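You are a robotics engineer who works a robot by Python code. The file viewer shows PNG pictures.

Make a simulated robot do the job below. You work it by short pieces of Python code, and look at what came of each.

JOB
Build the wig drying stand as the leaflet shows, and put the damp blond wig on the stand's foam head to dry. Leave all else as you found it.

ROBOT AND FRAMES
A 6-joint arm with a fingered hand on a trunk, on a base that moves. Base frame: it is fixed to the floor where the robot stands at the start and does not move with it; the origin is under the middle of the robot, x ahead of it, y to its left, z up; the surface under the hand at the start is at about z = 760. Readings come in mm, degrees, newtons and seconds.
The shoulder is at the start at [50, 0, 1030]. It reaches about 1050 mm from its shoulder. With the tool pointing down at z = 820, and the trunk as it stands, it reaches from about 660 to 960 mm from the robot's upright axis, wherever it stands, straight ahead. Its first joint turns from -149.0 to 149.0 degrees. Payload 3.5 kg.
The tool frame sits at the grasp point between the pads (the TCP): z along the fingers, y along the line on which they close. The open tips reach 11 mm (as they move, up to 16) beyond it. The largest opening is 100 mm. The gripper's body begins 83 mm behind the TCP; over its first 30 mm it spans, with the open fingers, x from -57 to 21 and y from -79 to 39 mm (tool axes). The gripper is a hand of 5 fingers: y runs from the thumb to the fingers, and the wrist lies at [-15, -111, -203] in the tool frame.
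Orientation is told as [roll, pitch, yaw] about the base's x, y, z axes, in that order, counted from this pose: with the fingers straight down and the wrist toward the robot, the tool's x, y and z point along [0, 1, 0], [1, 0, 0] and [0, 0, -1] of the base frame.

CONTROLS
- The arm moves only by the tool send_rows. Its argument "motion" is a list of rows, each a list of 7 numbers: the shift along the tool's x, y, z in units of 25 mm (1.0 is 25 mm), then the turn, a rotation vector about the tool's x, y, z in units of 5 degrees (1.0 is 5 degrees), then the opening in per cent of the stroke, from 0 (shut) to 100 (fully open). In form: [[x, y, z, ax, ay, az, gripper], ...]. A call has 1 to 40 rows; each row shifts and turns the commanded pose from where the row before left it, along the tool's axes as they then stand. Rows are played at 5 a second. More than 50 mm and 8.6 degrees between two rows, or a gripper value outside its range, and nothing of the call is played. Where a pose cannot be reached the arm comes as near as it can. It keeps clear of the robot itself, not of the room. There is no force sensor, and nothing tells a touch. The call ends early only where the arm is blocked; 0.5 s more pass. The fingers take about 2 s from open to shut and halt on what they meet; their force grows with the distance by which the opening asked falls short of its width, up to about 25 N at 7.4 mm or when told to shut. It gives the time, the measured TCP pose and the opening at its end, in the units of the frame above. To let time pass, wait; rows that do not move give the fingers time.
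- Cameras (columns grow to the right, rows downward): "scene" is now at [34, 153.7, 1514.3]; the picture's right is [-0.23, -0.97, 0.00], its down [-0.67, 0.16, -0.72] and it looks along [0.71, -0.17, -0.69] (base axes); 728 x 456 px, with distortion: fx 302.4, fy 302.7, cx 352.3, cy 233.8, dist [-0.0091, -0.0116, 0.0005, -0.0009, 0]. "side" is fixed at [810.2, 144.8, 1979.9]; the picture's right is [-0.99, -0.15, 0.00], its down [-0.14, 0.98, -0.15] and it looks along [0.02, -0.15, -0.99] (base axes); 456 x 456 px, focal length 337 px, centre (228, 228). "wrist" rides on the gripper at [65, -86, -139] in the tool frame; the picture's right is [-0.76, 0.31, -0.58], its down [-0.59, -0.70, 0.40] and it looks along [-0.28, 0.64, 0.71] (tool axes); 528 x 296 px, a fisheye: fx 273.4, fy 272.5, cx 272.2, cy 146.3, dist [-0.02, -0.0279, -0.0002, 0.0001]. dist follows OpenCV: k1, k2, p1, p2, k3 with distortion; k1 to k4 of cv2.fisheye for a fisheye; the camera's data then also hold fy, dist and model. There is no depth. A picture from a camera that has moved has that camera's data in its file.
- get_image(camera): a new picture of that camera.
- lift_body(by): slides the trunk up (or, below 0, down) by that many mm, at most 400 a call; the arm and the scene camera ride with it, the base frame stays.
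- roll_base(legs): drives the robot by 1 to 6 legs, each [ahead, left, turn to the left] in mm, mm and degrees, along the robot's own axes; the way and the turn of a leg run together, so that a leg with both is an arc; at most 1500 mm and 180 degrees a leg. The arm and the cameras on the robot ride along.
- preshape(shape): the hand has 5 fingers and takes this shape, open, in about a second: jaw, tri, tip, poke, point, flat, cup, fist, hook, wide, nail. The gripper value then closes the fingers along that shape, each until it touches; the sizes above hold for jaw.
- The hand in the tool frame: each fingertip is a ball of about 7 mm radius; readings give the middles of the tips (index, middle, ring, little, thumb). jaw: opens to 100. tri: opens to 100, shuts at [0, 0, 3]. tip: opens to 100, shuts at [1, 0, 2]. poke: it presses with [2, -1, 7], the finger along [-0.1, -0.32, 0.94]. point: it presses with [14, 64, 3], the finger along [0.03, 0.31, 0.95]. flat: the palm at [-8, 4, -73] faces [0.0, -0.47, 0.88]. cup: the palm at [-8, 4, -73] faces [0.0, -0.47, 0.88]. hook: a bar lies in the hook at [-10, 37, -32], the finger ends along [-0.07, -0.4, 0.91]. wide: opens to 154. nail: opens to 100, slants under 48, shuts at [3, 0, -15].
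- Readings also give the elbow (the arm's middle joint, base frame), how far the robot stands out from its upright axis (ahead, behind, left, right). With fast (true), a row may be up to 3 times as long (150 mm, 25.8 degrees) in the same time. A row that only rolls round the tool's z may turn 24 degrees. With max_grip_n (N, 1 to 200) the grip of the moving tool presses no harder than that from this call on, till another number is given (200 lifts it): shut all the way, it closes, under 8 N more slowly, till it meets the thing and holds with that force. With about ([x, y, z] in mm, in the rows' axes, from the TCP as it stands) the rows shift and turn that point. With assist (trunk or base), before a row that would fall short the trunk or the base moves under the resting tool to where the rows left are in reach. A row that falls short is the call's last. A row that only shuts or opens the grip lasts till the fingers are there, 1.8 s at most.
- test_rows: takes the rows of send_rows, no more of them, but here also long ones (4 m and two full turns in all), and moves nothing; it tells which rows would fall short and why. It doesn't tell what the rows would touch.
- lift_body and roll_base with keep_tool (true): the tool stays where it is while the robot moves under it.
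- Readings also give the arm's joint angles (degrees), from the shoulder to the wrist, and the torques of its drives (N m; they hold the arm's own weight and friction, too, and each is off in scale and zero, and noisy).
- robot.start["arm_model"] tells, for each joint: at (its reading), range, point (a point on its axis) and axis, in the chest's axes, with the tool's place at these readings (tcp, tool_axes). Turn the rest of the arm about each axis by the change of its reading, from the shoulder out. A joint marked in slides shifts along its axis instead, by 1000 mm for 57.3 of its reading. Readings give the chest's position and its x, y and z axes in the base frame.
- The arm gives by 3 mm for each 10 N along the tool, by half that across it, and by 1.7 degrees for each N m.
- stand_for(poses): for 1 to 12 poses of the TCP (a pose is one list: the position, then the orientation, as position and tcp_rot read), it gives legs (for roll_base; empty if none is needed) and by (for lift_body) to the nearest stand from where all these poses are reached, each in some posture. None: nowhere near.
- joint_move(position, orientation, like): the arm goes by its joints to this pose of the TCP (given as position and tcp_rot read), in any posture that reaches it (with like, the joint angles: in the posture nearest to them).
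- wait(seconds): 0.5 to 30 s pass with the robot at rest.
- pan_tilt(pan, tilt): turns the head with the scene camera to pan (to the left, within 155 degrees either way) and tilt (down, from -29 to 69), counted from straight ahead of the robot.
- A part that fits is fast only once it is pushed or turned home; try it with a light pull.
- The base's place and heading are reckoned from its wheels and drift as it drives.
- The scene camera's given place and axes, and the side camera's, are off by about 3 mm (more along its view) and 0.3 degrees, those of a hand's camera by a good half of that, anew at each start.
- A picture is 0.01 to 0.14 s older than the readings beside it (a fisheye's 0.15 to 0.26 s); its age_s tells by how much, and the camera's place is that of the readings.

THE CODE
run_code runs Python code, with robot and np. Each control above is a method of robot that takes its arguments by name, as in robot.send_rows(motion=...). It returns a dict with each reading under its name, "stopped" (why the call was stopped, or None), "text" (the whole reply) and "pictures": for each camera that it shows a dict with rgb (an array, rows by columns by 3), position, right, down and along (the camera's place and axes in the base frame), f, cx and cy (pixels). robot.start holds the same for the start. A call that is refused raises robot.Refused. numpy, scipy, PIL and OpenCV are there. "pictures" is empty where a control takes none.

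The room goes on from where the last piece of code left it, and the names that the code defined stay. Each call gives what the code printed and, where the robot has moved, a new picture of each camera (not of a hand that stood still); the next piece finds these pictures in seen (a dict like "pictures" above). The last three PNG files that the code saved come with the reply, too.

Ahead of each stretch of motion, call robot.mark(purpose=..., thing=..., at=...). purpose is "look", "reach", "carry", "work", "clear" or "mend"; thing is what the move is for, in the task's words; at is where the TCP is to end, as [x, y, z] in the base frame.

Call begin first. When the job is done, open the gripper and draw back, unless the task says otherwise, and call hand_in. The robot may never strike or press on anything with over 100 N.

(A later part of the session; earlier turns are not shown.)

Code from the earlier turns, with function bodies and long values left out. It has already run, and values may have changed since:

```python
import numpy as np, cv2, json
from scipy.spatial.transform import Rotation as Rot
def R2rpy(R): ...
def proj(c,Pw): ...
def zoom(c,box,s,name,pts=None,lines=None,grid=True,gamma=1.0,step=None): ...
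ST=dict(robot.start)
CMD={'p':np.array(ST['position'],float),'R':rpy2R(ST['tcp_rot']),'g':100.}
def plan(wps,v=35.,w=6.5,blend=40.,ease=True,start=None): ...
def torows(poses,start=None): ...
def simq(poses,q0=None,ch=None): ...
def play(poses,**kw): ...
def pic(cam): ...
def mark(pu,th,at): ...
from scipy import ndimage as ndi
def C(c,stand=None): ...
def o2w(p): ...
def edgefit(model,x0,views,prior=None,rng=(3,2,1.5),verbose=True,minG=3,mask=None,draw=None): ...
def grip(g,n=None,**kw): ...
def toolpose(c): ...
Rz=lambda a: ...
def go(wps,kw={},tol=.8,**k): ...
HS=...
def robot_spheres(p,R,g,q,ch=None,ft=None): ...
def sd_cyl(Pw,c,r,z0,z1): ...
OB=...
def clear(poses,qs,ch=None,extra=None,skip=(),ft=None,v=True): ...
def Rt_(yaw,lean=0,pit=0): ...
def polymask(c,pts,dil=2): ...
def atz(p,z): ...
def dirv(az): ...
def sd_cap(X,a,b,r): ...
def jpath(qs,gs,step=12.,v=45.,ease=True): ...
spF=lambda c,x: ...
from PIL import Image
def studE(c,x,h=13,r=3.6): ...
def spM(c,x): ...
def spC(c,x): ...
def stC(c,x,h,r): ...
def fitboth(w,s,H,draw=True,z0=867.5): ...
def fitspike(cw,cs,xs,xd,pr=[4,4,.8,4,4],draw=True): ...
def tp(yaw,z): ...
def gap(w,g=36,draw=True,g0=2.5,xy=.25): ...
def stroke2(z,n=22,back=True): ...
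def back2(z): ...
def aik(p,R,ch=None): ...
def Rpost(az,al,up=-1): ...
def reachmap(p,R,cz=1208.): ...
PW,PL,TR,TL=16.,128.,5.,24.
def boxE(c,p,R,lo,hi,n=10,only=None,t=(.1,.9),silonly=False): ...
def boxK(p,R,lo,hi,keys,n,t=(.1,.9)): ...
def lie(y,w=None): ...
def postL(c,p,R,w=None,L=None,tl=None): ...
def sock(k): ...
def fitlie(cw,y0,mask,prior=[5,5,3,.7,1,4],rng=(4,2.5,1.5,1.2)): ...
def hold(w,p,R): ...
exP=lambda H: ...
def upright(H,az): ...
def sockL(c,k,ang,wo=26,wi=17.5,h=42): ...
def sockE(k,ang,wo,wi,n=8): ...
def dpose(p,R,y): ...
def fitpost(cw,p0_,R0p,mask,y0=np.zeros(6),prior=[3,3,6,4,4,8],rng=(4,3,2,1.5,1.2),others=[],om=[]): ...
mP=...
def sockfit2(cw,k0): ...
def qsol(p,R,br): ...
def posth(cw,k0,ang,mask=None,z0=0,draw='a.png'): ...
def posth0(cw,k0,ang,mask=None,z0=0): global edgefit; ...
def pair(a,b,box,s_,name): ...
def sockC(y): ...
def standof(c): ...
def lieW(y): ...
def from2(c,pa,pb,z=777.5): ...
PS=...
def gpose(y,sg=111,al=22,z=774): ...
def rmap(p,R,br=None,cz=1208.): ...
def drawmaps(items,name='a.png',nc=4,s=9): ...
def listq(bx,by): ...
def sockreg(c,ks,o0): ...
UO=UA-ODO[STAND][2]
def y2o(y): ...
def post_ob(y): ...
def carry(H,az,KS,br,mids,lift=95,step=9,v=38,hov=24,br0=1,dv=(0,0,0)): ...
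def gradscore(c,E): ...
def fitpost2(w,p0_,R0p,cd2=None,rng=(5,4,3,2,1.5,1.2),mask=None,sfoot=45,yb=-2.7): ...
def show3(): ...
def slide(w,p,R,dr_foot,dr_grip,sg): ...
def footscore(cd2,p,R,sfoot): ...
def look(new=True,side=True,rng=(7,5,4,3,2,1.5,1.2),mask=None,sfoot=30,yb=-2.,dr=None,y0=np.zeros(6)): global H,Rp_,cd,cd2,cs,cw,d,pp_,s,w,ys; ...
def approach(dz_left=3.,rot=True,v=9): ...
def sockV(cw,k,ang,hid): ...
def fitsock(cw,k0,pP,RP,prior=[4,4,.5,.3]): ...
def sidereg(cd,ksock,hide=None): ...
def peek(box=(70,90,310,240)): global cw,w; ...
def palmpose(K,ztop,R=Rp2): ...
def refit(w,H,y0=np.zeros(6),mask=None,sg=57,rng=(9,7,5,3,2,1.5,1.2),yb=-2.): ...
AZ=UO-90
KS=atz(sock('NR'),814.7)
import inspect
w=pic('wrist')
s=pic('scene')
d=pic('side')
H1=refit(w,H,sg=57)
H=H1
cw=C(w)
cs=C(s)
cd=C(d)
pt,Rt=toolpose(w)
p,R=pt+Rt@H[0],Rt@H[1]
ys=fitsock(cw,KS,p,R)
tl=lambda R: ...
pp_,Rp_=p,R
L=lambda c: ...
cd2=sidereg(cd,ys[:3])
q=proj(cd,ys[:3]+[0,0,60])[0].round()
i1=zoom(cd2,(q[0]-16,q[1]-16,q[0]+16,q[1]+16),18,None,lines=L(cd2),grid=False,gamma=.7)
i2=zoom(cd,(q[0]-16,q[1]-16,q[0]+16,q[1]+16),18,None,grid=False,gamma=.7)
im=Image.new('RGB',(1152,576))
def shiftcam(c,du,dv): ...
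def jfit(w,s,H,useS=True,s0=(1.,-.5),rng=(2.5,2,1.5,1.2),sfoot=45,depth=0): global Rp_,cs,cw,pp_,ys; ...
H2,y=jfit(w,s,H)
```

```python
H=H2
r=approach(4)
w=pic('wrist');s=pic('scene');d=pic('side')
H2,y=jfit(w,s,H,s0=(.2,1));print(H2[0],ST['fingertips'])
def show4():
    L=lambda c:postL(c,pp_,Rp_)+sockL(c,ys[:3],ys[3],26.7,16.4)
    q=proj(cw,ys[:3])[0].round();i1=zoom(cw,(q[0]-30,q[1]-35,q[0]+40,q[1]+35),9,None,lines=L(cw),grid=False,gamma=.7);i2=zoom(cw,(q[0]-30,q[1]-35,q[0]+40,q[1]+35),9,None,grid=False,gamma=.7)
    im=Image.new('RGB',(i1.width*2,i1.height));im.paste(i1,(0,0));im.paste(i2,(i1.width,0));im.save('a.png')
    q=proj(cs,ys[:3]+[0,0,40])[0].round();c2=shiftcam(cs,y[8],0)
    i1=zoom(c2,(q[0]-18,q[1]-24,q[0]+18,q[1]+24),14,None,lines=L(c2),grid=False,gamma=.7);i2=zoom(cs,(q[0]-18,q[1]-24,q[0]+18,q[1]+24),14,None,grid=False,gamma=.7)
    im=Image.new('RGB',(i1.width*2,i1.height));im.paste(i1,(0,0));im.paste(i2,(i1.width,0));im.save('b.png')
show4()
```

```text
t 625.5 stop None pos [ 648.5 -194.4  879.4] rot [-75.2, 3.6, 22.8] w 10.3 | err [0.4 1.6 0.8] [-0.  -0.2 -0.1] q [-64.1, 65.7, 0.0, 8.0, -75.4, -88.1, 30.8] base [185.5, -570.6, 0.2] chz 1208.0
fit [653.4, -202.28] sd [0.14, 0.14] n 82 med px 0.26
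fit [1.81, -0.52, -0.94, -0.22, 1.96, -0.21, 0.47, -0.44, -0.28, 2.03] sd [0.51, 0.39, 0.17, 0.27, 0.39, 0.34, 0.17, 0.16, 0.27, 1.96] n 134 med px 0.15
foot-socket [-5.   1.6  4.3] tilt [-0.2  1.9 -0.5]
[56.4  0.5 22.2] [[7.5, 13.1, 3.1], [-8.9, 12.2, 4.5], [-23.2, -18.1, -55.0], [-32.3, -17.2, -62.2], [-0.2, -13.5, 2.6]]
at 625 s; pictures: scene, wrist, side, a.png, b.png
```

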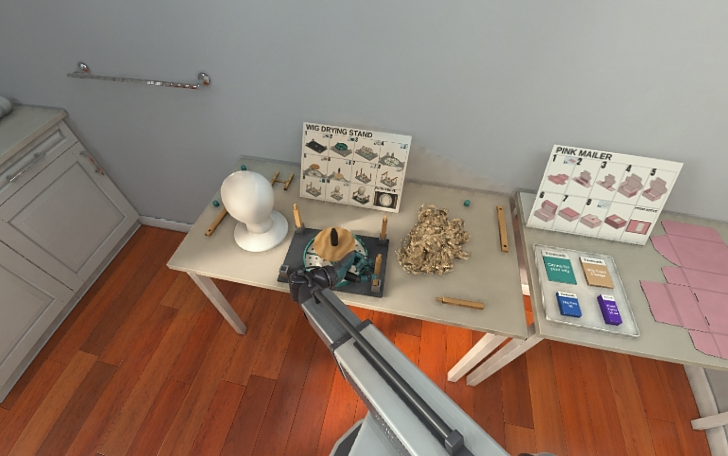

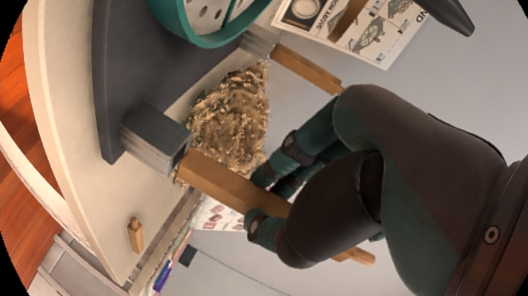

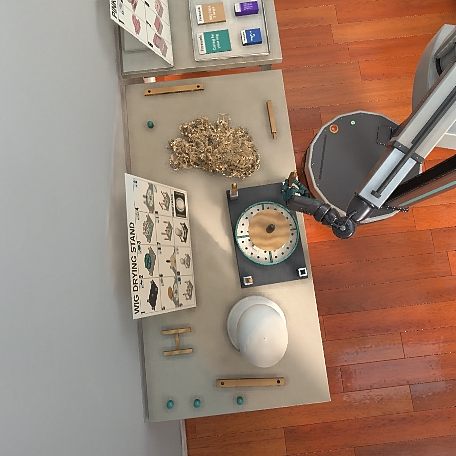

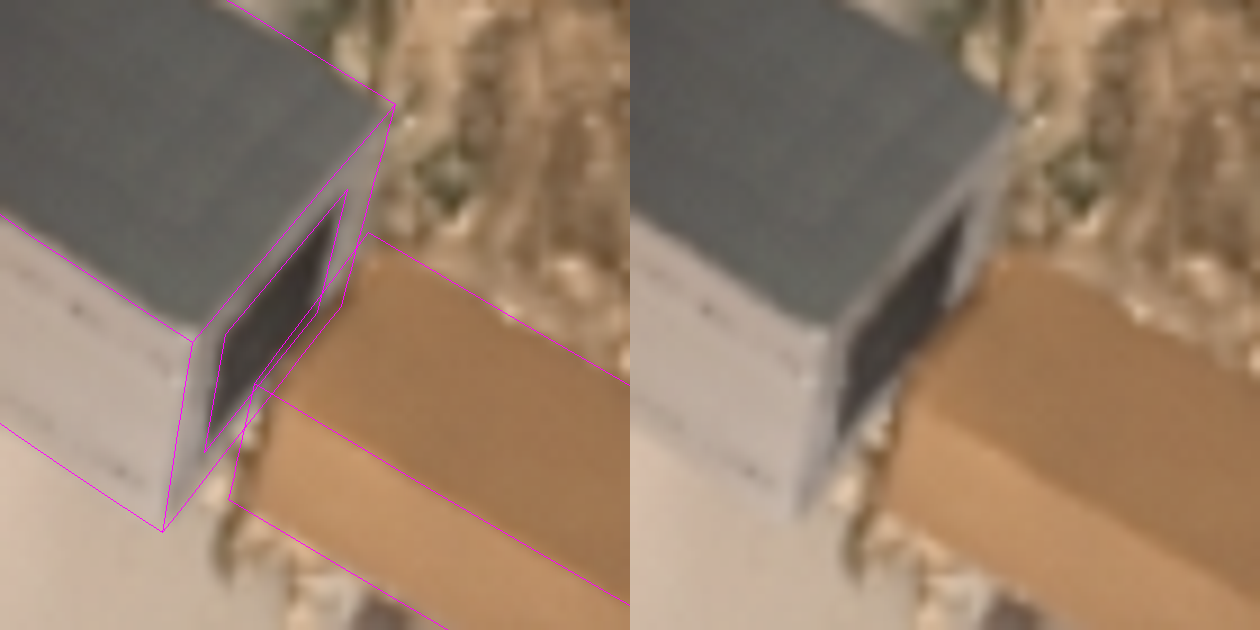

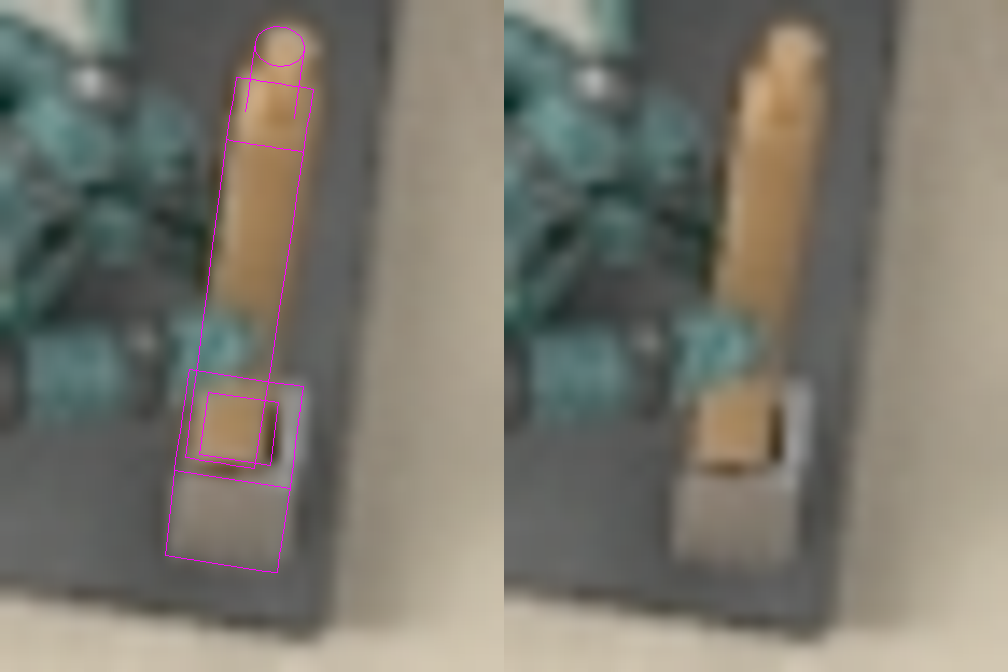

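```python
H=H2
r=approach(3)
w=pic('wrist');s=pic('scene');d=pic('side')
H2,y=jfit(w,s,H,s0=(0,1));print(H2[0],ST['fingertips']);show4()
```

```text
t 626.0 stop None pos [ 650.7 -196.7  879. ] rot [-75.5, 2.1, 23.3] w 10.3 | err [-0.2  1.   1.7] [ 0.1  0.2 -0. ] q [-64.1, 65.1, 0.0, 7.9, -76.9, -87.8, 32.3] base [185.5, -570.6, 0.2] chz 1208.0
fit [651.45, -199.74] sd [0.16, 0.14] n 59 med px 0.28
fit [0.8, -0.89, -0.02, 2.86, 3.06, 0.93, 3.93, -3.13, -0.45, 1.99] sd [0.7, 0.56, 0.19, 0.33, 0.46, 0.38, 0.29, 0.26, 0.27, 1.52] n 125 med px 0.24
foot-socket [-8.3  5.1  2.4] tilt [3.  3.4 1. ]
[57.7 -2.4 16.2] [[7.5, 13.1, 3.1], [-8.9, 12.2, 4.5], [-23.2, -18.1, -55.0], [-32.3, -17.2, -62.2], [-0.2, -13.5, 2.6]]
at 626 s; pictures: scene, wrist, side, a.png, b.png
```

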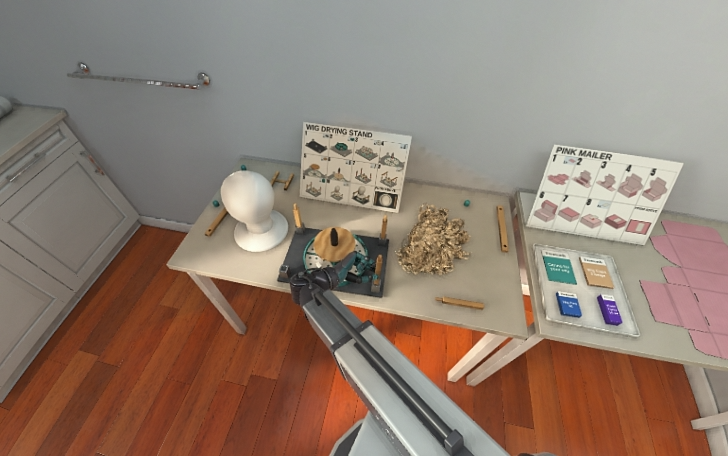

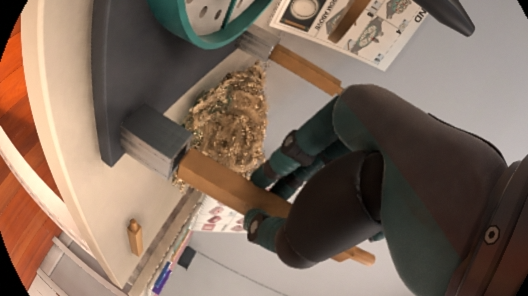

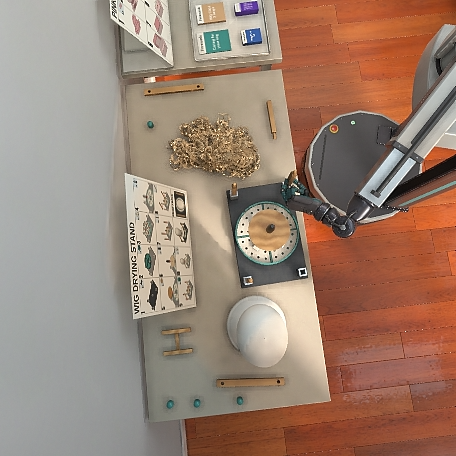

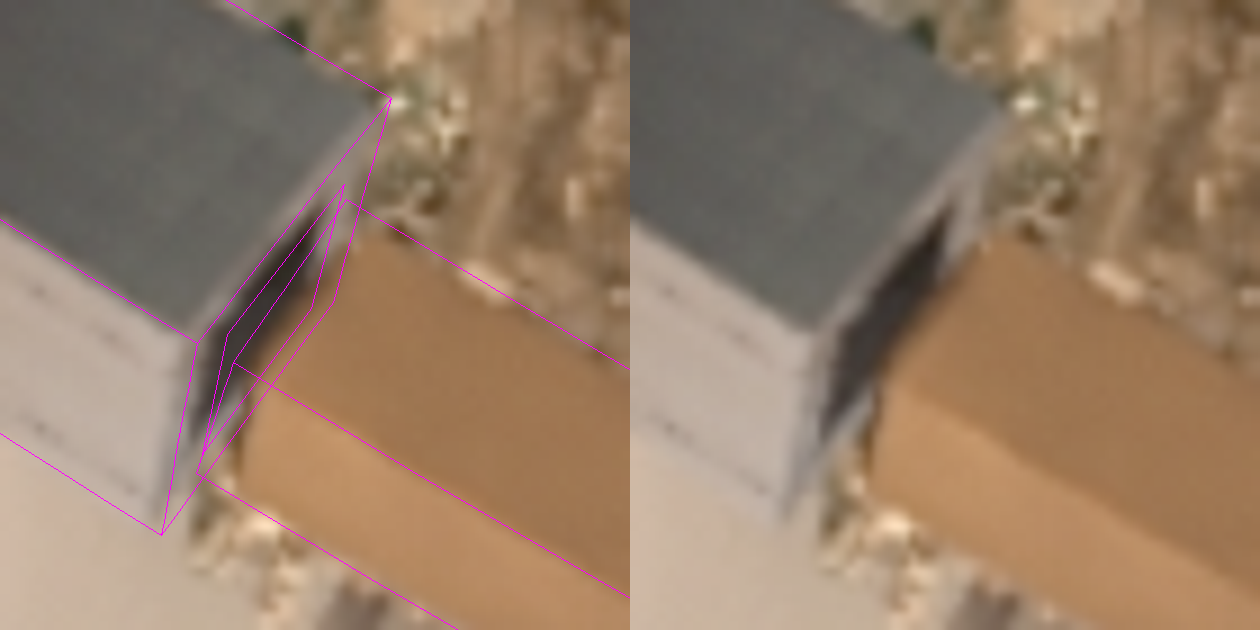

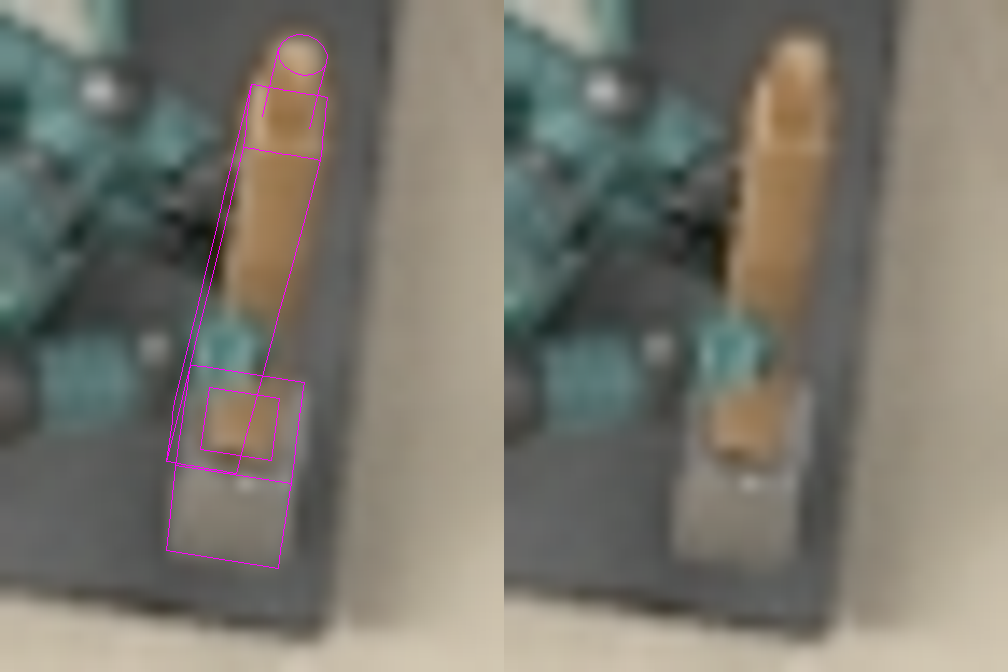

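```python
pt,Rt=toolpose(w);pp_,Rp_=pt+Rt@H[0],Rt@H[1]
def fitsock3(cw,k0,pP,RP,rng=(2.5,2,1.5,1.2),zs=1.5):
    m=mP|polymask(cw,pP+np.array([[a,b,z_] for a in(-8,8) for b in(-8,8) for z_ in (0,60)])@RP.T,2)
    Rk=Rz(UO);kk=[k for k,e in boxE(cw,k0,Rk,[-13.35,-13.35,-42],[13.35,13.35,0])]
    y=edgefit(lambda y:[[(e,0) for e in boxK(y,Rk,[-13.35,-13.35,-42.3],[13.35,13.35,0],kk,[12,12,12],(.12,.88))]],np.array(k0,float),[cw],prior=[4,4,zs],rng=rng,mask=[m],minG=2)
    return np.r_[y,UO]
ys=fitsock3(cw,np.array([652.5,-201.5,814.7]),pp_,Rp_)
print((pp_-ys[:3]).round(1),tl(Rp_));y[8]=0;show4()
```

```text
fit [657.44, -204.63, 813.0] sd [0.35, 0.28, 0.13] n 65 med px 0.22
[-5.3  2.3  3.8] [0.2 0.3 0.1]
at 626 s; pictures: a.png, b.png
```

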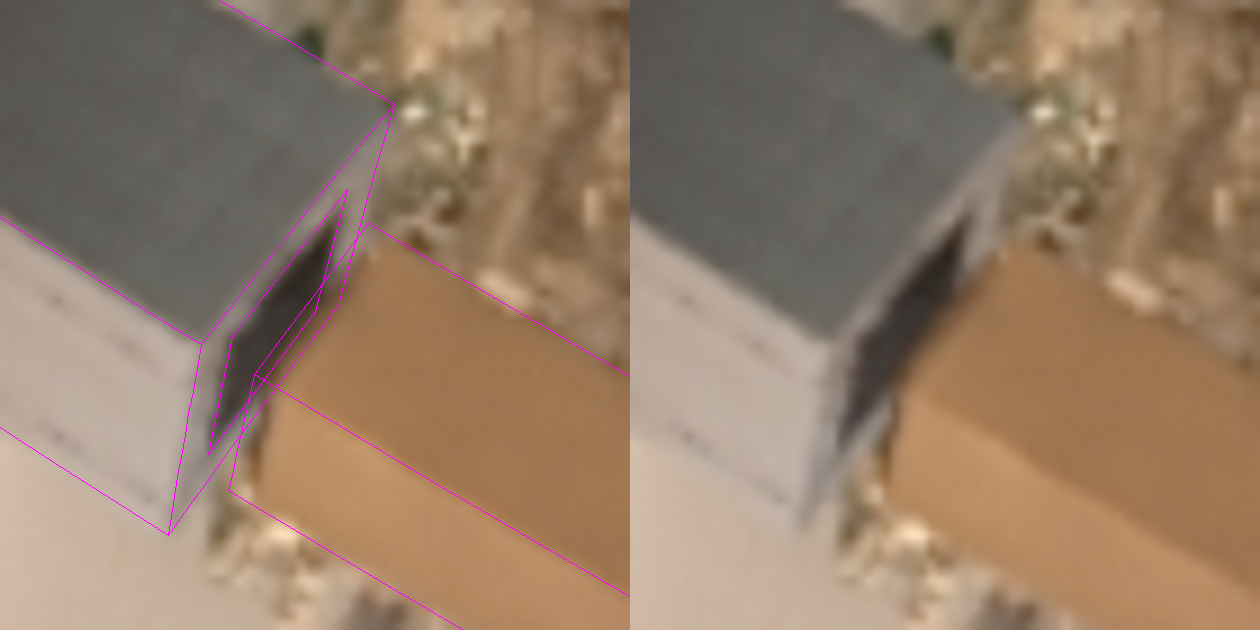

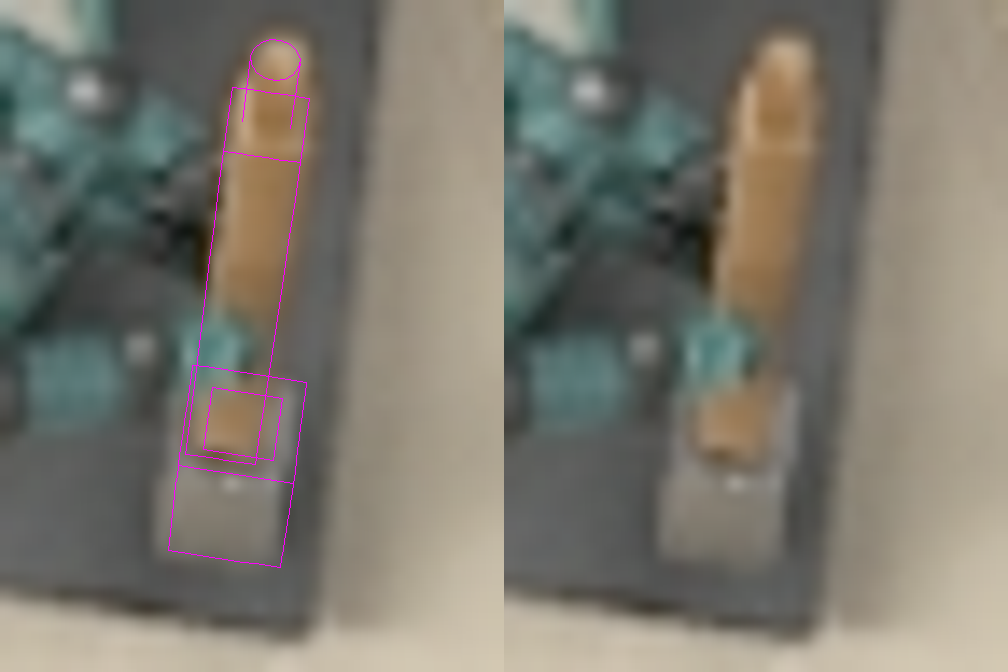

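```python
def prof_center(c,P,u,half=22,ch=(1,0,-1),pol=1,n=5,up=np.array([0,0,1.]),span=4,w_=8):
    img=ndi.gaussian_filter(c['rgb'].astype(float),(.3,.3,0))@np.array(ch,float);ts=np.arange(-half,half+.01,.25);acc=0
    for dz in np.linspace(-span,span,n):
        q=proj(c,P+up*dz+ts[:,None]*u);acc=acc+ndi.map_coordinates(img,[q[:,1],q[:,0]],order=3)
    g=np.gradient(acc/n)*pol;g=ndi.gaussian_filter1d(g,2);m=len(ts)//2
    L=(ts>-w_-7)&(ts<-w_+7);Rr=(ts>w_-7)&(ts<w_+7)
    a=ts[L][g[L].argmax()];b=ts[Rr][g[Rr].argmin()];return round((a+b)/2,2),round(b-a,2)
u=dirv(UO-90);v=dirv(UO)
k=np.array([654.,-202.5,814])
for z in (-12,-22,-30):print('sock',z,prof_center(cs,k-v*13.35+[0,0,z],u,ch=(1,1,1),w_=13.35))
for z in (10,18,26,85,100,115):print('post',z,prof_center(cs,k-v*8+[0,0,z],u))
print('top',prof_center(cs,k+[0,0,150],u,w_=5))
print((cs['position']-k)@u,(cs['position']-k)@v)
```

```text
sock -12 (np.float64(0.0), np.float64(28.5))
sock -22 (np.float64(0.38), np.float64(28.75))
sock -30 (np.float64(0.5), np.float64(29.0))
post 10 (np.float64(0.25), np.float64(17.0))
post 18 (np.float64(0.5), np.float64(16.0))
post 26 (np.float64(1.25), np.float64(15.5))
post 85 (np.float64(0.0), np.float64(17.0))
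post 100 (np.float64(0.62), np.float64(16.25))
post 115 (np.float64(1.12), np.float64(16.75))
top (np.float64(0.88), np.float64(11.25))
4.827019274679095 -482.553993015069
at 626 s; pictures: none, as the robot has not moved
```

```python
mark('work','post',CMD['p']+[0,0,-38])
p0=CMD['p'].copy();R_=CMD['R'].copy();dd=v*1.8-u*.2
r=play([(p0+dd,R_,0),(p0+dd+[0,0,-3],R_,0),(p0+dd+[0,0,-7],R_,0),(p0+dd+[0,0,-12],R_,0),(p0+dd+[0,0,-17],R_,0)])
w2=pic('wrist');s2=pic('scene');print(ST['fingertips'])
pair(w,w2,(110,90,300,250),3.5,'a.png')
```

```text
t 627.3 stop None pos [ 652.8 -195.8  862.5] rot [-75.7, 2.1, 23.3] w 10.1 | err [0.2 1.2 2.2] [-0.1  0.1 -0. ] q [-63.9, 63.8, 0.0, 8.5, -77.0, -87.4, 33.4] base [185.5, -570.6, 0.2] chz 1208.0
[[7.5, 13.1, 3.1], [-8.9, 12.2, 4.5], [-23.2, -18.1, -55.0], [-32.3, -17.2, -62.2], [-0.2, -13.5, 2.6]]
at 627 s; pictures: scene, wrist, side, a.png
```

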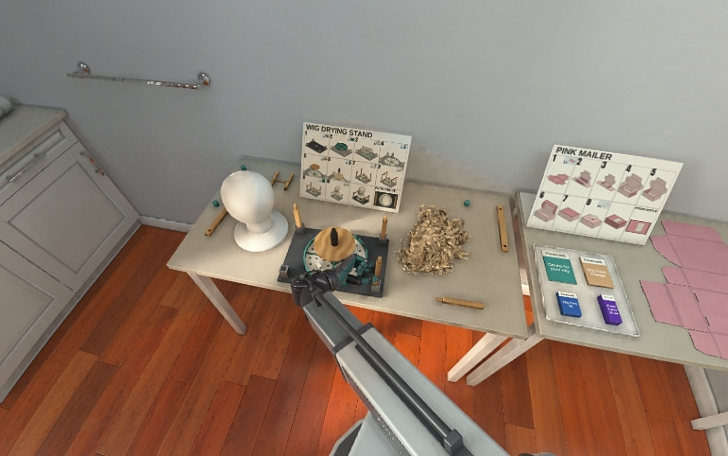

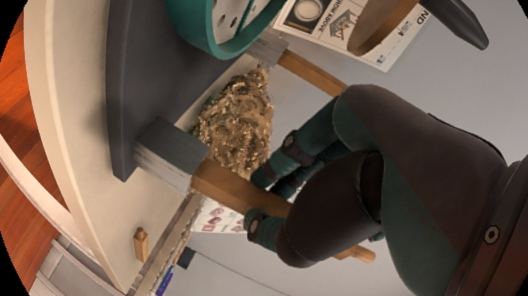

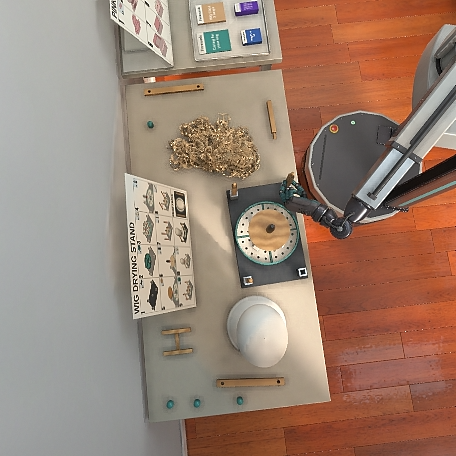

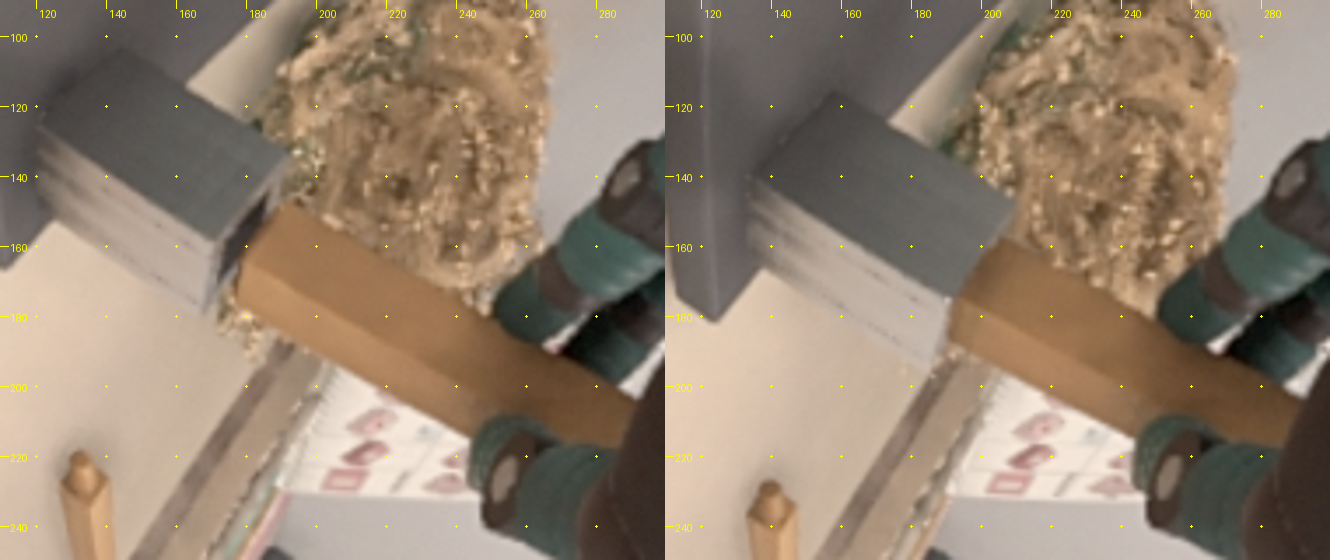

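```python
pe=CMD['p']+[0,0,-26]
ps=plan([(pe,CMD['R'],0)],v=9);qs,e=simq(ps);clear(ps,qs,ft=ST['fingertips'])
ft=np.array(ST['fingertips']);print(pe+ft@CMD['R'].T)
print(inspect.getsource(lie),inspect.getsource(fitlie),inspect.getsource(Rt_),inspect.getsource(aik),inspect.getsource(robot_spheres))
yD=y2o(PS['D']);print(yD)
pg,Rg=gpose(yD,108,16,771);print(pg,aik(pg,Rg))
pg2,Rg2=gpose(yD,57,16,771);print(pg2,aik(pg2,Rg2))
```

```text
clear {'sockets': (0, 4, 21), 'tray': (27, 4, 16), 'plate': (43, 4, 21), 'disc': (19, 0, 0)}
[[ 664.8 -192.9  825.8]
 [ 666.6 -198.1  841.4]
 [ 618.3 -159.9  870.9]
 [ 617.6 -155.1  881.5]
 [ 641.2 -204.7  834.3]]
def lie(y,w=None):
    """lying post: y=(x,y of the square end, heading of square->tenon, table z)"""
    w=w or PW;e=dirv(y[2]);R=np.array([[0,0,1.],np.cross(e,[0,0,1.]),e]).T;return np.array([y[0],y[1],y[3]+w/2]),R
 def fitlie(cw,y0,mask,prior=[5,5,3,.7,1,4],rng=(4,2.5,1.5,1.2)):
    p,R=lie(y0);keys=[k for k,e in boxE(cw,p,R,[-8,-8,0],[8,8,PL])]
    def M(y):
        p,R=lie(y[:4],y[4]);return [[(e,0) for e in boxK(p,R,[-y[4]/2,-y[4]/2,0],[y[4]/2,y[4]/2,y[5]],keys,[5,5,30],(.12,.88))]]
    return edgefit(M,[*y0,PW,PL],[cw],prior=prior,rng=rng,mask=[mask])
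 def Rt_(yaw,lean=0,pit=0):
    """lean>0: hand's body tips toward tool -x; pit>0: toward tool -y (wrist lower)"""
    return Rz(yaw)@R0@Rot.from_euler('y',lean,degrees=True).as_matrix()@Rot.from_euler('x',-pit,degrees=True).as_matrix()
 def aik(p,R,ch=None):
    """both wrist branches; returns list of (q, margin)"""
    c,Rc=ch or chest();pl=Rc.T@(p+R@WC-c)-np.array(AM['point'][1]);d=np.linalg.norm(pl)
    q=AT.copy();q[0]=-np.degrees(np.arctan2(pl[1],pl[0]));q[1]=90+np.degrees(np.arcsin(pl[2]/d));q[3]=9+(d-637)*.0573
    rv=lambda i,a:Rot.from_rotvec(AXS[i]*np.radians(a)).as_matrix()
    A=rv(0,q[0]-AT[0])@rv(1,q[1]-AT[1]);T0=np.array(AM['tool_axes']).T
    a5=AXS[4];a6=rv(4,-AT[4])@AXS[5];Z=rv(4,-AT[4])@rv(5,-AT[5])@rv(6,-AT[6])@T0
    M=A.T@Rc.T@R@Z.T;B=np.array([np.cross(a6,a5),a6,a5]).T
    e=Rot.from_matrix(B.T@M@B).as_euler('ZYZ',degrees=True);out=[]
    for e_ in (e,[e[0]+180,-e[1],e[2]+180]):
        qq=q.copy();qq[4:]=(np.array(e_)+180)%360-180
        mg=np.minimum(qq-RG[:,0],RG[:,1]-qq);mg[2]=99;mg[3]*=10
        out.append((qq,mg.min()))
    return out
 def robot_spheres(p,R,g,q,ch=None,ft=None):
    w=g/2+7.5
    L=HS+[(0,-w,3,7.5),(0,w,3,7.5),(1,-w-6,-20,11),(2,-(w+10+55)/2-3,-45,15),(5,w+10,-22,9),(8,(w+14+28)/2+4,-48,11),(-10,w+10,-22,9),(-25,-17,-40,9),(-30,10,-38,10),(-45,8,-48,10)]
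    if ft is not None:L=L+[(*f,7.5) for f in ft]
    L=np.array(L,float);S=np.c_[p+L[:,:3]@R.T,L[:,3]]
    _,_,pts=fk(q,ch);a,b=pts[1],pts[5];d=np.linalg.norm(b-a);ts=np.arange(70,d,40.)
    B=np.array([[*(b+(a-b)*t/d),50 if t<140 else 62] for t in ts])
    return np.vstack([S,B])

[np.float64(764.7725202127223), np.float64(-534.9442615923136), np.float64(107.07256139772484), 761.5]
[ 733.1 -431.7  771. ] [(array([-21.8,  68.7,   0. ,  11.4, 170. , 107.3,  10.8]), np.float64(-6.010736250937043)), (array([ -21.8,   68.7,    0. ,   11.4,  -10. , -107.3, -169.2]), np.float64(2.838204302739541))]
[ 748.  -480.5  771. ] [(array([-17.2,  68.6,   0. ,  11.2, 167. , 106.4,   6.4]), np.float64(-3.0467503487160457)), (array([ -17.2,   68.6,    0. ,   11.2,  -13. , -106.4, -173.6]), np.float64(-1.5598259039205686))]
at 627 s; pictures: none, as the robot has not moved
```

```python
r=go([(CMD['p']+[0,0,-24],CMD['R'],0)],v=9)
mark('clear','post',CMD['p']-CMD['R'][:,2]*40+[0,0,30])
r=grip(34)
w=pic('wrist');pair(w2,w,(110,90,400,280),2.4,'a.png')
```

```text
t 628.8 stop None pos [ 651.1 -197.2  837.5] rot [-75.5, 2.2, 23.2] w 11.2 | err [-1.5 -0.2  1.2] [ 0.1  0.3 -0.1] q [-63.9, 61.7, 0.0, 9.1, -77.1, -86.9, 35.4] base [185.5, -570.6, 0.2] chz 1208.1
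t 630.5 stop None pos [ 652.4 -198.1  835.4] rot [-75.6, 2.0, 23.3] w 32.7 | err [-0.2 -1.1 -0.9] [ 0.1  0.1 -0. ] q [-63.9, 61.7, 0.0, 9.1, -77.1, -86.9, 35.5] base [185.5, -570.6, 0.2] chz 1208.0
tips [[7.7, 23.7, 4.5], [-8.7, 24.5, 4.4], [-22.5, -17.5, -43.2], [-32.9, -16.9, -50.5], [-0.3, -25.3, 1.9]]
at 630 s; pictures: scene, wrist, side, a.png
```

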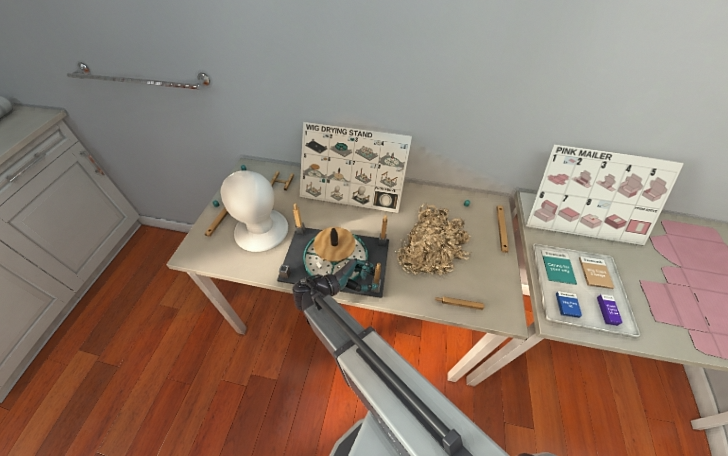

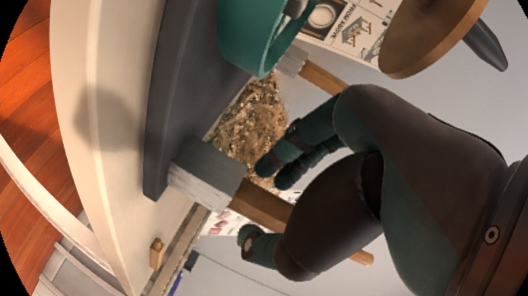

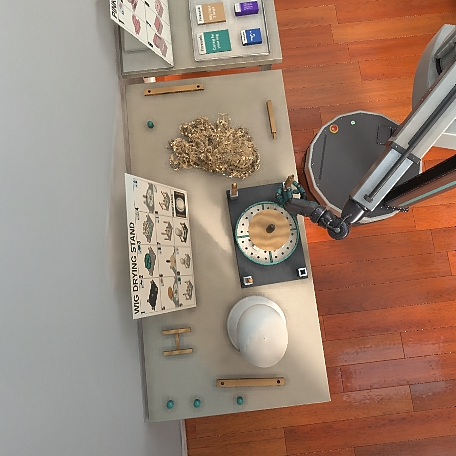

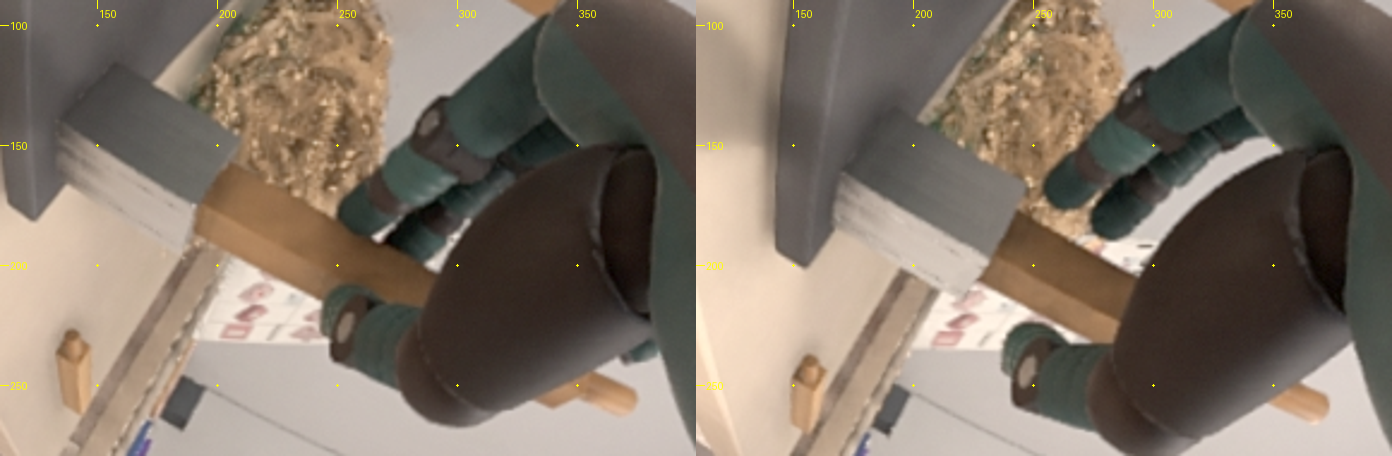

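```python
cw=C(w);kNR=np.array([654.,-202.8,814.7])
zoom(cw,(330,235,390,285),14,'a.png',lines=postL(cw,atz(kNR,775),Rz(UO)),grid=False,gamma=.7)
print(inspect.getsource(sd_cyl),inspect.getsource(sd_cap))
kw_=o2w(kNR[None])[0];print(kw_)
OB['postNR']=(lambda a,b:(lambda X:sd_cap(X,a,b,11)))(atz(kw_,780),atz(kw_,918))
print(OB['postNR'](np.array([atz(kw_,930)])),OB['postFR'](np.array([[830,-157.3,930.]])))
```

```text
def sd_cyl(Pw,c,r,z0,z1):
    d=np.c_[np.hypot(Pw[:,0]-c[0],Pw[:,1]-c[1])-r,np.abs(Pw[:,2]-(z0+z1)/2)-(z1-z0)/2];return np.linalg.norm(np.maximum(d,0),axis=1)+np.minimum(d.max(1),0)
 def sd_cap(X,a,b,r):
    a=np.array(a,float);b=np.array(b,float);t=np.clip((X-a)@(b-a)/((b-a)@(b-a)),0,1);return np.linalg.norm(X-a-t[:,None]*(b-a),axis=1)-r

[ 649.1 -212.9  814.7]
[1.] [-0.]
at 630 s; pictures: a.png
```

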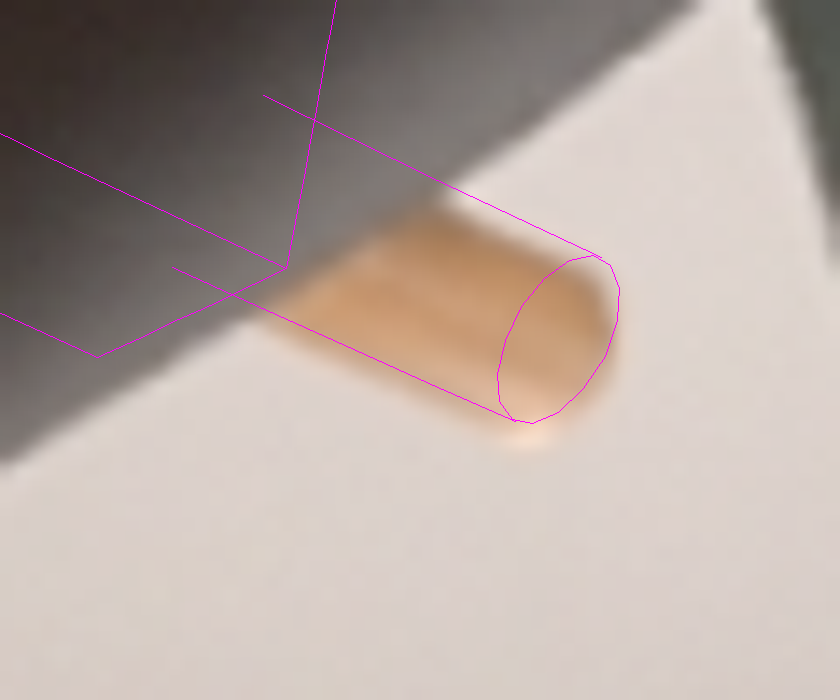

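```python
p0,R0_=CMD['p'].copy(),CMD['R'].copy();u=dirv(UO-90);v=dirv(UO)
pg,Rg=gpose(yD,108,16,771)
Q=[qsol(p0,R0_,1),qsol(p0-u*24+[0,0,10],R0_,1),qsol(p0-u*34-v*12+[0,0,70],R0_,1),[-60,82,0,8,-68,-96,-10],[-42,85,0,9,-38,-100,-95],qsol(pg+[0,0,125],Rg,1)*1,qsol(pg+[0,0,62],Rg,1)]
print([np.round(q) for q in Q])
ps,qs=jpath(Q,[34,34,34,30,28,28,28],step=13,v=45);b=clear(ps,qs,skip=())
print(len(ps),robot.test_rows(motion=torows(ps[:40]))['text'][:200])
for (p,R,g),q in zip(ps,qs):print(p.round(),R2rpy(R).round(),np.round(q))
```

```text
[array([-64.,  62.,   0.,   9., -77., -87.,  36.]), array([-66.,  63.,   0.,  10., -76., -89.,  34.]), array([-67.,  68.,   0.,   8., -76., -91.,  30.]), array([-60,  82,   0,   8, -68, -96, -10]), array([ -42,   85,    0,    9,  -38, -100,  -95]), array([ -22.,   79.,    0.,    9.,  -11., -118., -171.]), array([ -22.,   74.,    0.,   10.,  -10., -112., -170.])]
clear {'sockets': (14, 0, 11), 'tray': (30, 0, 16), 'disc': (2, 1, 0), 'postNR': (8, 0, 11)}
22 would fall short: row 11, 12, 13, 14, 15, 16, 17, 18, 19, 20, 21, 22 (row 11: the arm would meet the robot's body; short by 18.0 mm and 10.0 degrees; another posture of the arm reaches the last pose; 
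[ 649. -185.  838.] [-76.   2.  23.] [-65.  62.   0.  10. -77. -88.  35.]
[ 643. -171.  853.] [-76.   2.  23.] [-66.  64.   0.  10. -76. -89.  34.]
[ 631. -169.  898.] [-76.   2.  23.] [-67.  67.   0.   8. -76. -91.  31.]
[ 637. -165.  942.] [-77.   5.  22.] [-67.  72.   0.   8. -75. -93.  24.]
[ 654. -172.  992.] [-79.  12.  21.] [-64.  77.   0.   8. -72. -94.  11.]
[ 672. -189. 1031.] [-83.  23.  20.] [-61.  81.   0.   8. -70. -95.  -3.]
[ 685. -209. 1041.] [-86.  34.  19.] [-59.  82.   0.   8. -66. -96. -16.]
[ 697. -226. 1043.] [-90.  46.  18.] [-56.  83.   0.   8. -63. -97. -28.]
[ 710. -243. 1041.] [-91.  58.  19.] [-54.  84.   0.   8. -58. -98. -41.]
[ 724. -258. 1036.] [-90.  71.  24.] [-51.  84.   0.   8. -54. -98. -54.]
[ 738. -272. 1028.] [-68.  82.  49.] [-48.  85.   0.   9. -49. -98. -67.]
[ 751. -287. 1018.] [ 28.  82. 150.] [-46.  85.   0.   9. -44. -99. -79.]
[ 763. -303. 1006.] [ 47.  71. 173.] [ -43.   85.    0.    9.  -39. -100.  -92.]
[ 771. -323.  994.] [  49.   60. -179.] [ -40.   85.    0.    9.  -35. -101. -105.]
[ 775. -349.  977.] [  46.   46. -175.] [ -36.   85.    0.    9.  -29. -104. -119.]
[ 772. -376.  959.] [  40.   31. -172.] [ -32.   84.    0.    9.  -24. -108. -135.]
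[ 764. -400.  940.] [  33.   19. -169.] [ -28.   83.    0.    9.  -19. -111. -149.]
[ 752. -418.  923.] [  24.    9. -166.] [ -25.   82.    0.    9.  -15. -115. -161.]
[ 740. -428.  908.] [  18.    3. -164.] [ -22.   80.    0.    9.  -12. -117. -169.]
[ 732. -432.  892.] [  16.   -0. -163.] [ -22.   79.    0.    9.  -11. -117. -171.]
[ 732. -431.  857.] [  16.   -0. -163.] [ -22.   76.    0.   10.  -10. -115. -171.]
[ 733. -431.  833.] [  16.   -0. -163.] [ -22.   74.    0.   10.  -10. -112. -170.]
at 630 s; pictures: scene, wrist, side
```

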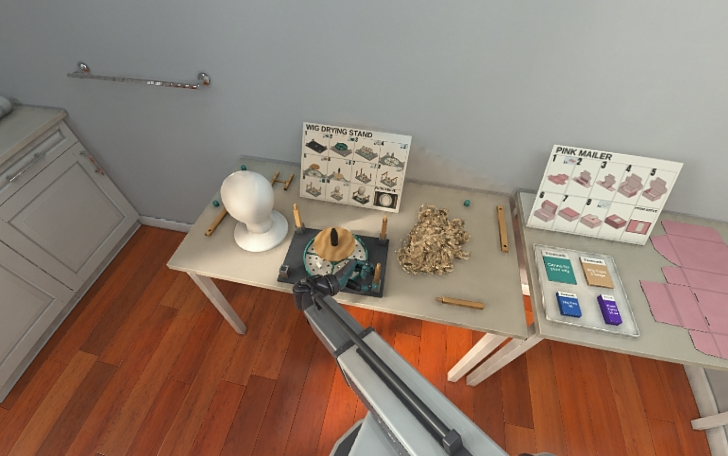

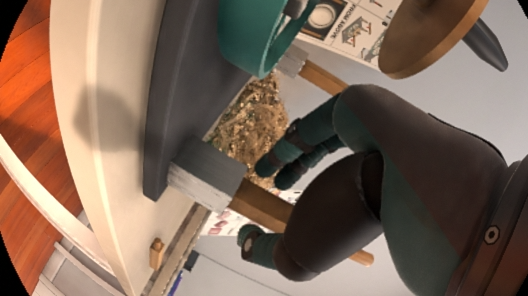

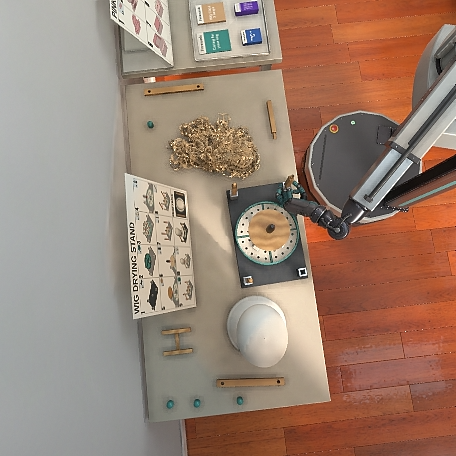

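```python
pg,Rg=gpose(yD,108,16,771)
Q=[qsol(p0,R0_,1),qsol(p0-u*16-v*1+[0,0,22],R0_,1),qsol(p0-u*30-v*16+[0,0,80],R0_,1),[-58,80,0,6.5,-60,-76,-15],[-40,82,0,6,-32,-74,-100],[-25,78,0,8,-14,-97,-160],qsol(pg+[0,0,62],Rg,1)]
print([np.round(q) for q in Q])
ps,qs=jpath(Q,[34,34,34,30,28,28,28],step=13,v=45);b=clear(ps,qs,skip=())
print(len(ps),robot.test_rows(motion=torows(ps[:40]))['text'][:200])
for (p,R,g),q in zip(ps,qs):print(p.round(),R2rpy(R).round(),np.round(q))
print(HS)
print(clear([(p0,R0_,34)],[Q[0]]))
```

```text
[array([-64.,  62.,   0.,   9., -77., -87.,  36.]), array([-65.,  64.,   0.,   9., -77., -89.,  34.]), array([-67.,  69.,   0.,   8., -76., -92.,  29.]), array([-58.,  80.,   0.,   6., -60., -76., -15.]), array([ -40,   82,    0,    6,  -32,  -74, -100]), array([ -25,   78,    0,    8,  -14,  -97, -160]), array([ -22.,   74.,    0.,   10.,  -10., -112., -170.])]
clear {'sockets': (20, 0, 12), 'wig': (43, 18, 11), 'tray': (37, 0, 16), 'disc': (8, 1, 0), 'postNR': (7, 0, 11)}
21 every row is in reach
fingertips at the last pose, as now bent (base frame): [[713.0, -446.0, 832.0], [707.0, -431.0, 827.0], [739.0, -394.0, 868.0], [735.0, -382.0, 873.0], [757.0, -424.0, 831.0]]
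[ 650. -190.  845.] [-76.   2.  23.] [-65.  63.   0.   9. -77. -88.  35.]
[ 644. -179.  865.] [-76.   2.  23.] [-66.  64.   0.   9. -76. -89.  33.]
[ 629. -174.  909.] [-76.   2.  23.] [-67.  68.   0.   8. -76. -92.  30.]
[ 636. -169.  939.] [-75.   6.  25.] [-67.  72.   0.   7. -74. -90.  23.]
[ 661. -165.  963.] [-74.  15.  30.] [-64.  76.   0.   7. -69. -84.  11.]
[ 691. -166.  979.] [-73.  24.  38.] [-60.  79.   0.   7. -64. -78.  -4.]
[ 710. -180.  983.] [-73.  34.  43.] [-57.  80.   0.   6. -59. -76. -18.]
[ 724. -199.  981.] [-72.  43.  47.] [-55.  81.   0.   6. -55. -75. -30.]
[ 737. -216.  978.] [-70.  52.  54.] [-52.  81.   0.   6. -51. -75. -43.]
[ 749. -232.  974.] [-64.  61.  64.] [-50.  81.   0.   6. -46. -75. -55.]
[ 762. -248.  969.] [-53.  67.  80.] [-47.  82.   0.   6. -42. -74. -67.]
[ 774. -263.  963.] [-34.  71. 104.] [-44.  82.   0.   6. -38. -74. -80.]
[ 786. -279.  956.] [-12.  71. 132.] [-42.  82.   0.   6. -34. -74. -92.]
[ 798. -295.  947.] [  5.  68. 155.] [ -39.   82.    0.    6.  -30.  -74. -105.]
[ 804. -318.  933.] [ 19.  60. 174.] [ -36.   82.    0.    6.  -26.  -77. -119.]
[ 803. -346.  914.] [  25.   50. -174.] [ -32.   81.    0.    7.  -22.  -82. -133.]
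[ 795. -373.  893.] [  25.   38. -167.] [ -29.   80.    0.    7.  -18.  -88. -146.]
[ 780. -395.  874.] [  22.   26. -164.] [ -26.   79.    0.    8.  -15.  -94. -156.]
[ 762. -413.  857.] [  19.   16. -163.] [ -24.   77.    0.    9.  -13. -101. -164.]
[ 744. -425.  841.] [  17.    6. -163.] [ -22.   75.    0.   10.  -11. -108. -168.]
[ 733. -431.  833.] [  16.   -0. -163.] [ -22.   74.    0.   10.  -10. -112. -170.]
[(10, 28, -72, 14), (-10, 28, -72, 14), (-28, 26, -74, 14), (-45, 20, -80, 14), (-18, -15, -100, 38), (-15, -45, -120, 36), (-15, -72, -151, 37), (-15, -111, -203, 50), (3, -55, -70, 22), (66, -86, -139, 19), (35, -92, -160, 20)]
clear {'sockets': (12, 0, 12), 'tray': (28, 0, 16), 'disc': (22, 0, 4), 'postNR': (5, 0, 11)}
{'leaflet': (322, 0, 16), 'wall': (541, 0, 16), 'table': (48, 0, 9), 'head': (277, 0, 7), 'sockets': (12, 0, 12), 'table2': (519, 0, 11), 'wig': (113, 0, 12), 'railA': (488, 0, 7), 'tray': (28, 0, 16), 'plate': (51, 0, 15), 'disc': (22, 0, 4), 'trestle': (516, 0, 0), 'spike': (78, 0, 4), 'postFL': (250, 0, 4), 'postD': (201, 0, 11), 'postFR': (139, 0, 17), 'postNR': (5, 0, 11)}
at 630 s; pictures: scene, wrist, side
```

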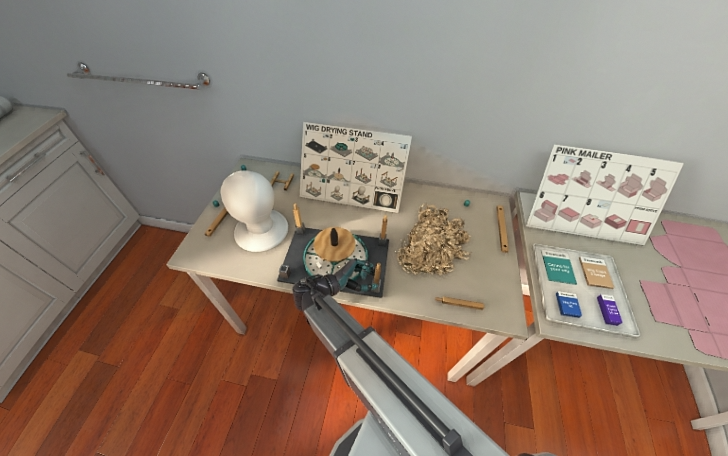

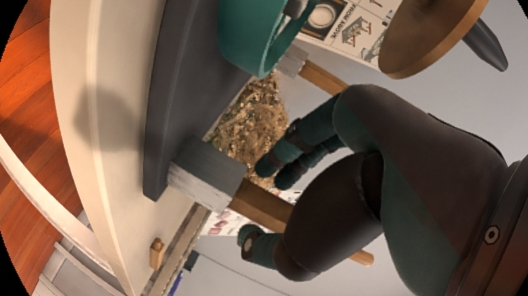

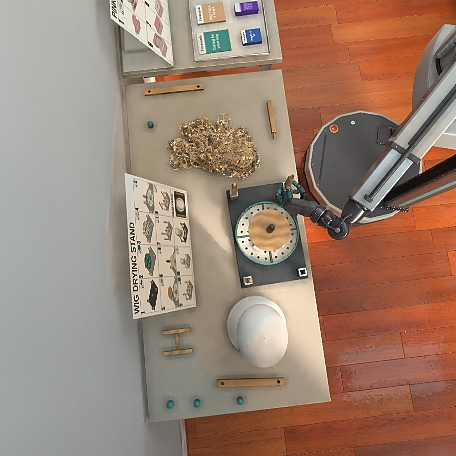

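```python
Q=[qsol(p0,R0_,1),qsol(p0-u*7-v*1.5+[0,0,32],R0_,1),qsol(p0-u*22-v*5+[0,0,95],R0_,1),[-58,82,0,6.5,-60,-76,-15],[-40,83,0,6,-32,-74,-100],[-25,79,0,8,-14,-97,-160],qsol(pg+[0,0,62],Rg,1)]
ps,qs=jpath(Q,[34,34,34,30,28,28,28],step=13,v=45);b=clear(ps,qs,skip=())
tx=robot.test_rows(motion=torows(ps[:40]))['text'][:60];print(len(ps),tx)
if 'every row' in tx and b['disc'][0]>=14 and b['postNR'][0]>=5:
    mark('clear','post',ps[3][0]);
    mark('reach','post',pg)
    r=play(ps,fast=True)
    w=pic('wrist');cw=C(w)
    yD2=fitlie(cw,yD,mP,prior=[5,5,3,.02,.01,.01],rng=(7,5,3,2,1.5))
    zoom(cw,(120,90,420,296),3.5,'a.png',lines=postL(cw,*lie(yD2[:4])),grid=False);print(yD)
```

```text
clear {'sockets': (24, 0, 12), 'tray': (41, 0, 16), 'disc': (17, 0, 0), 'postNR': (6, 0, 11)}
21 every row is in reach
fingertips at the last pose, as now be
t 635.2 stop None pos [ 731.3 -429.5  833.5] rot [15.9, -0.1, -162.9] w 27.3 | err [-1.5  1.9  0.7] [0.1 0.1 0. ] q [-21.9, 73.7, 0.0, 10.2, -10.2, -112.3, -170.1] base [185.5, -570.6, 0.2] chz 1208.1
fit [764.15, -535.84, 108.03, 761.5, 16.0, 128.0] sd [0.09, 0.23, 0.09, 0.02, 0.01, 0.01] n 69 med px 0.13
[np.float64(764.7725202127223), np.float64(-534.9442615923136), np.float64(107.07256139772484), 761.5]
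at 635 s; pictures: scene, wrist, side, a.png
```

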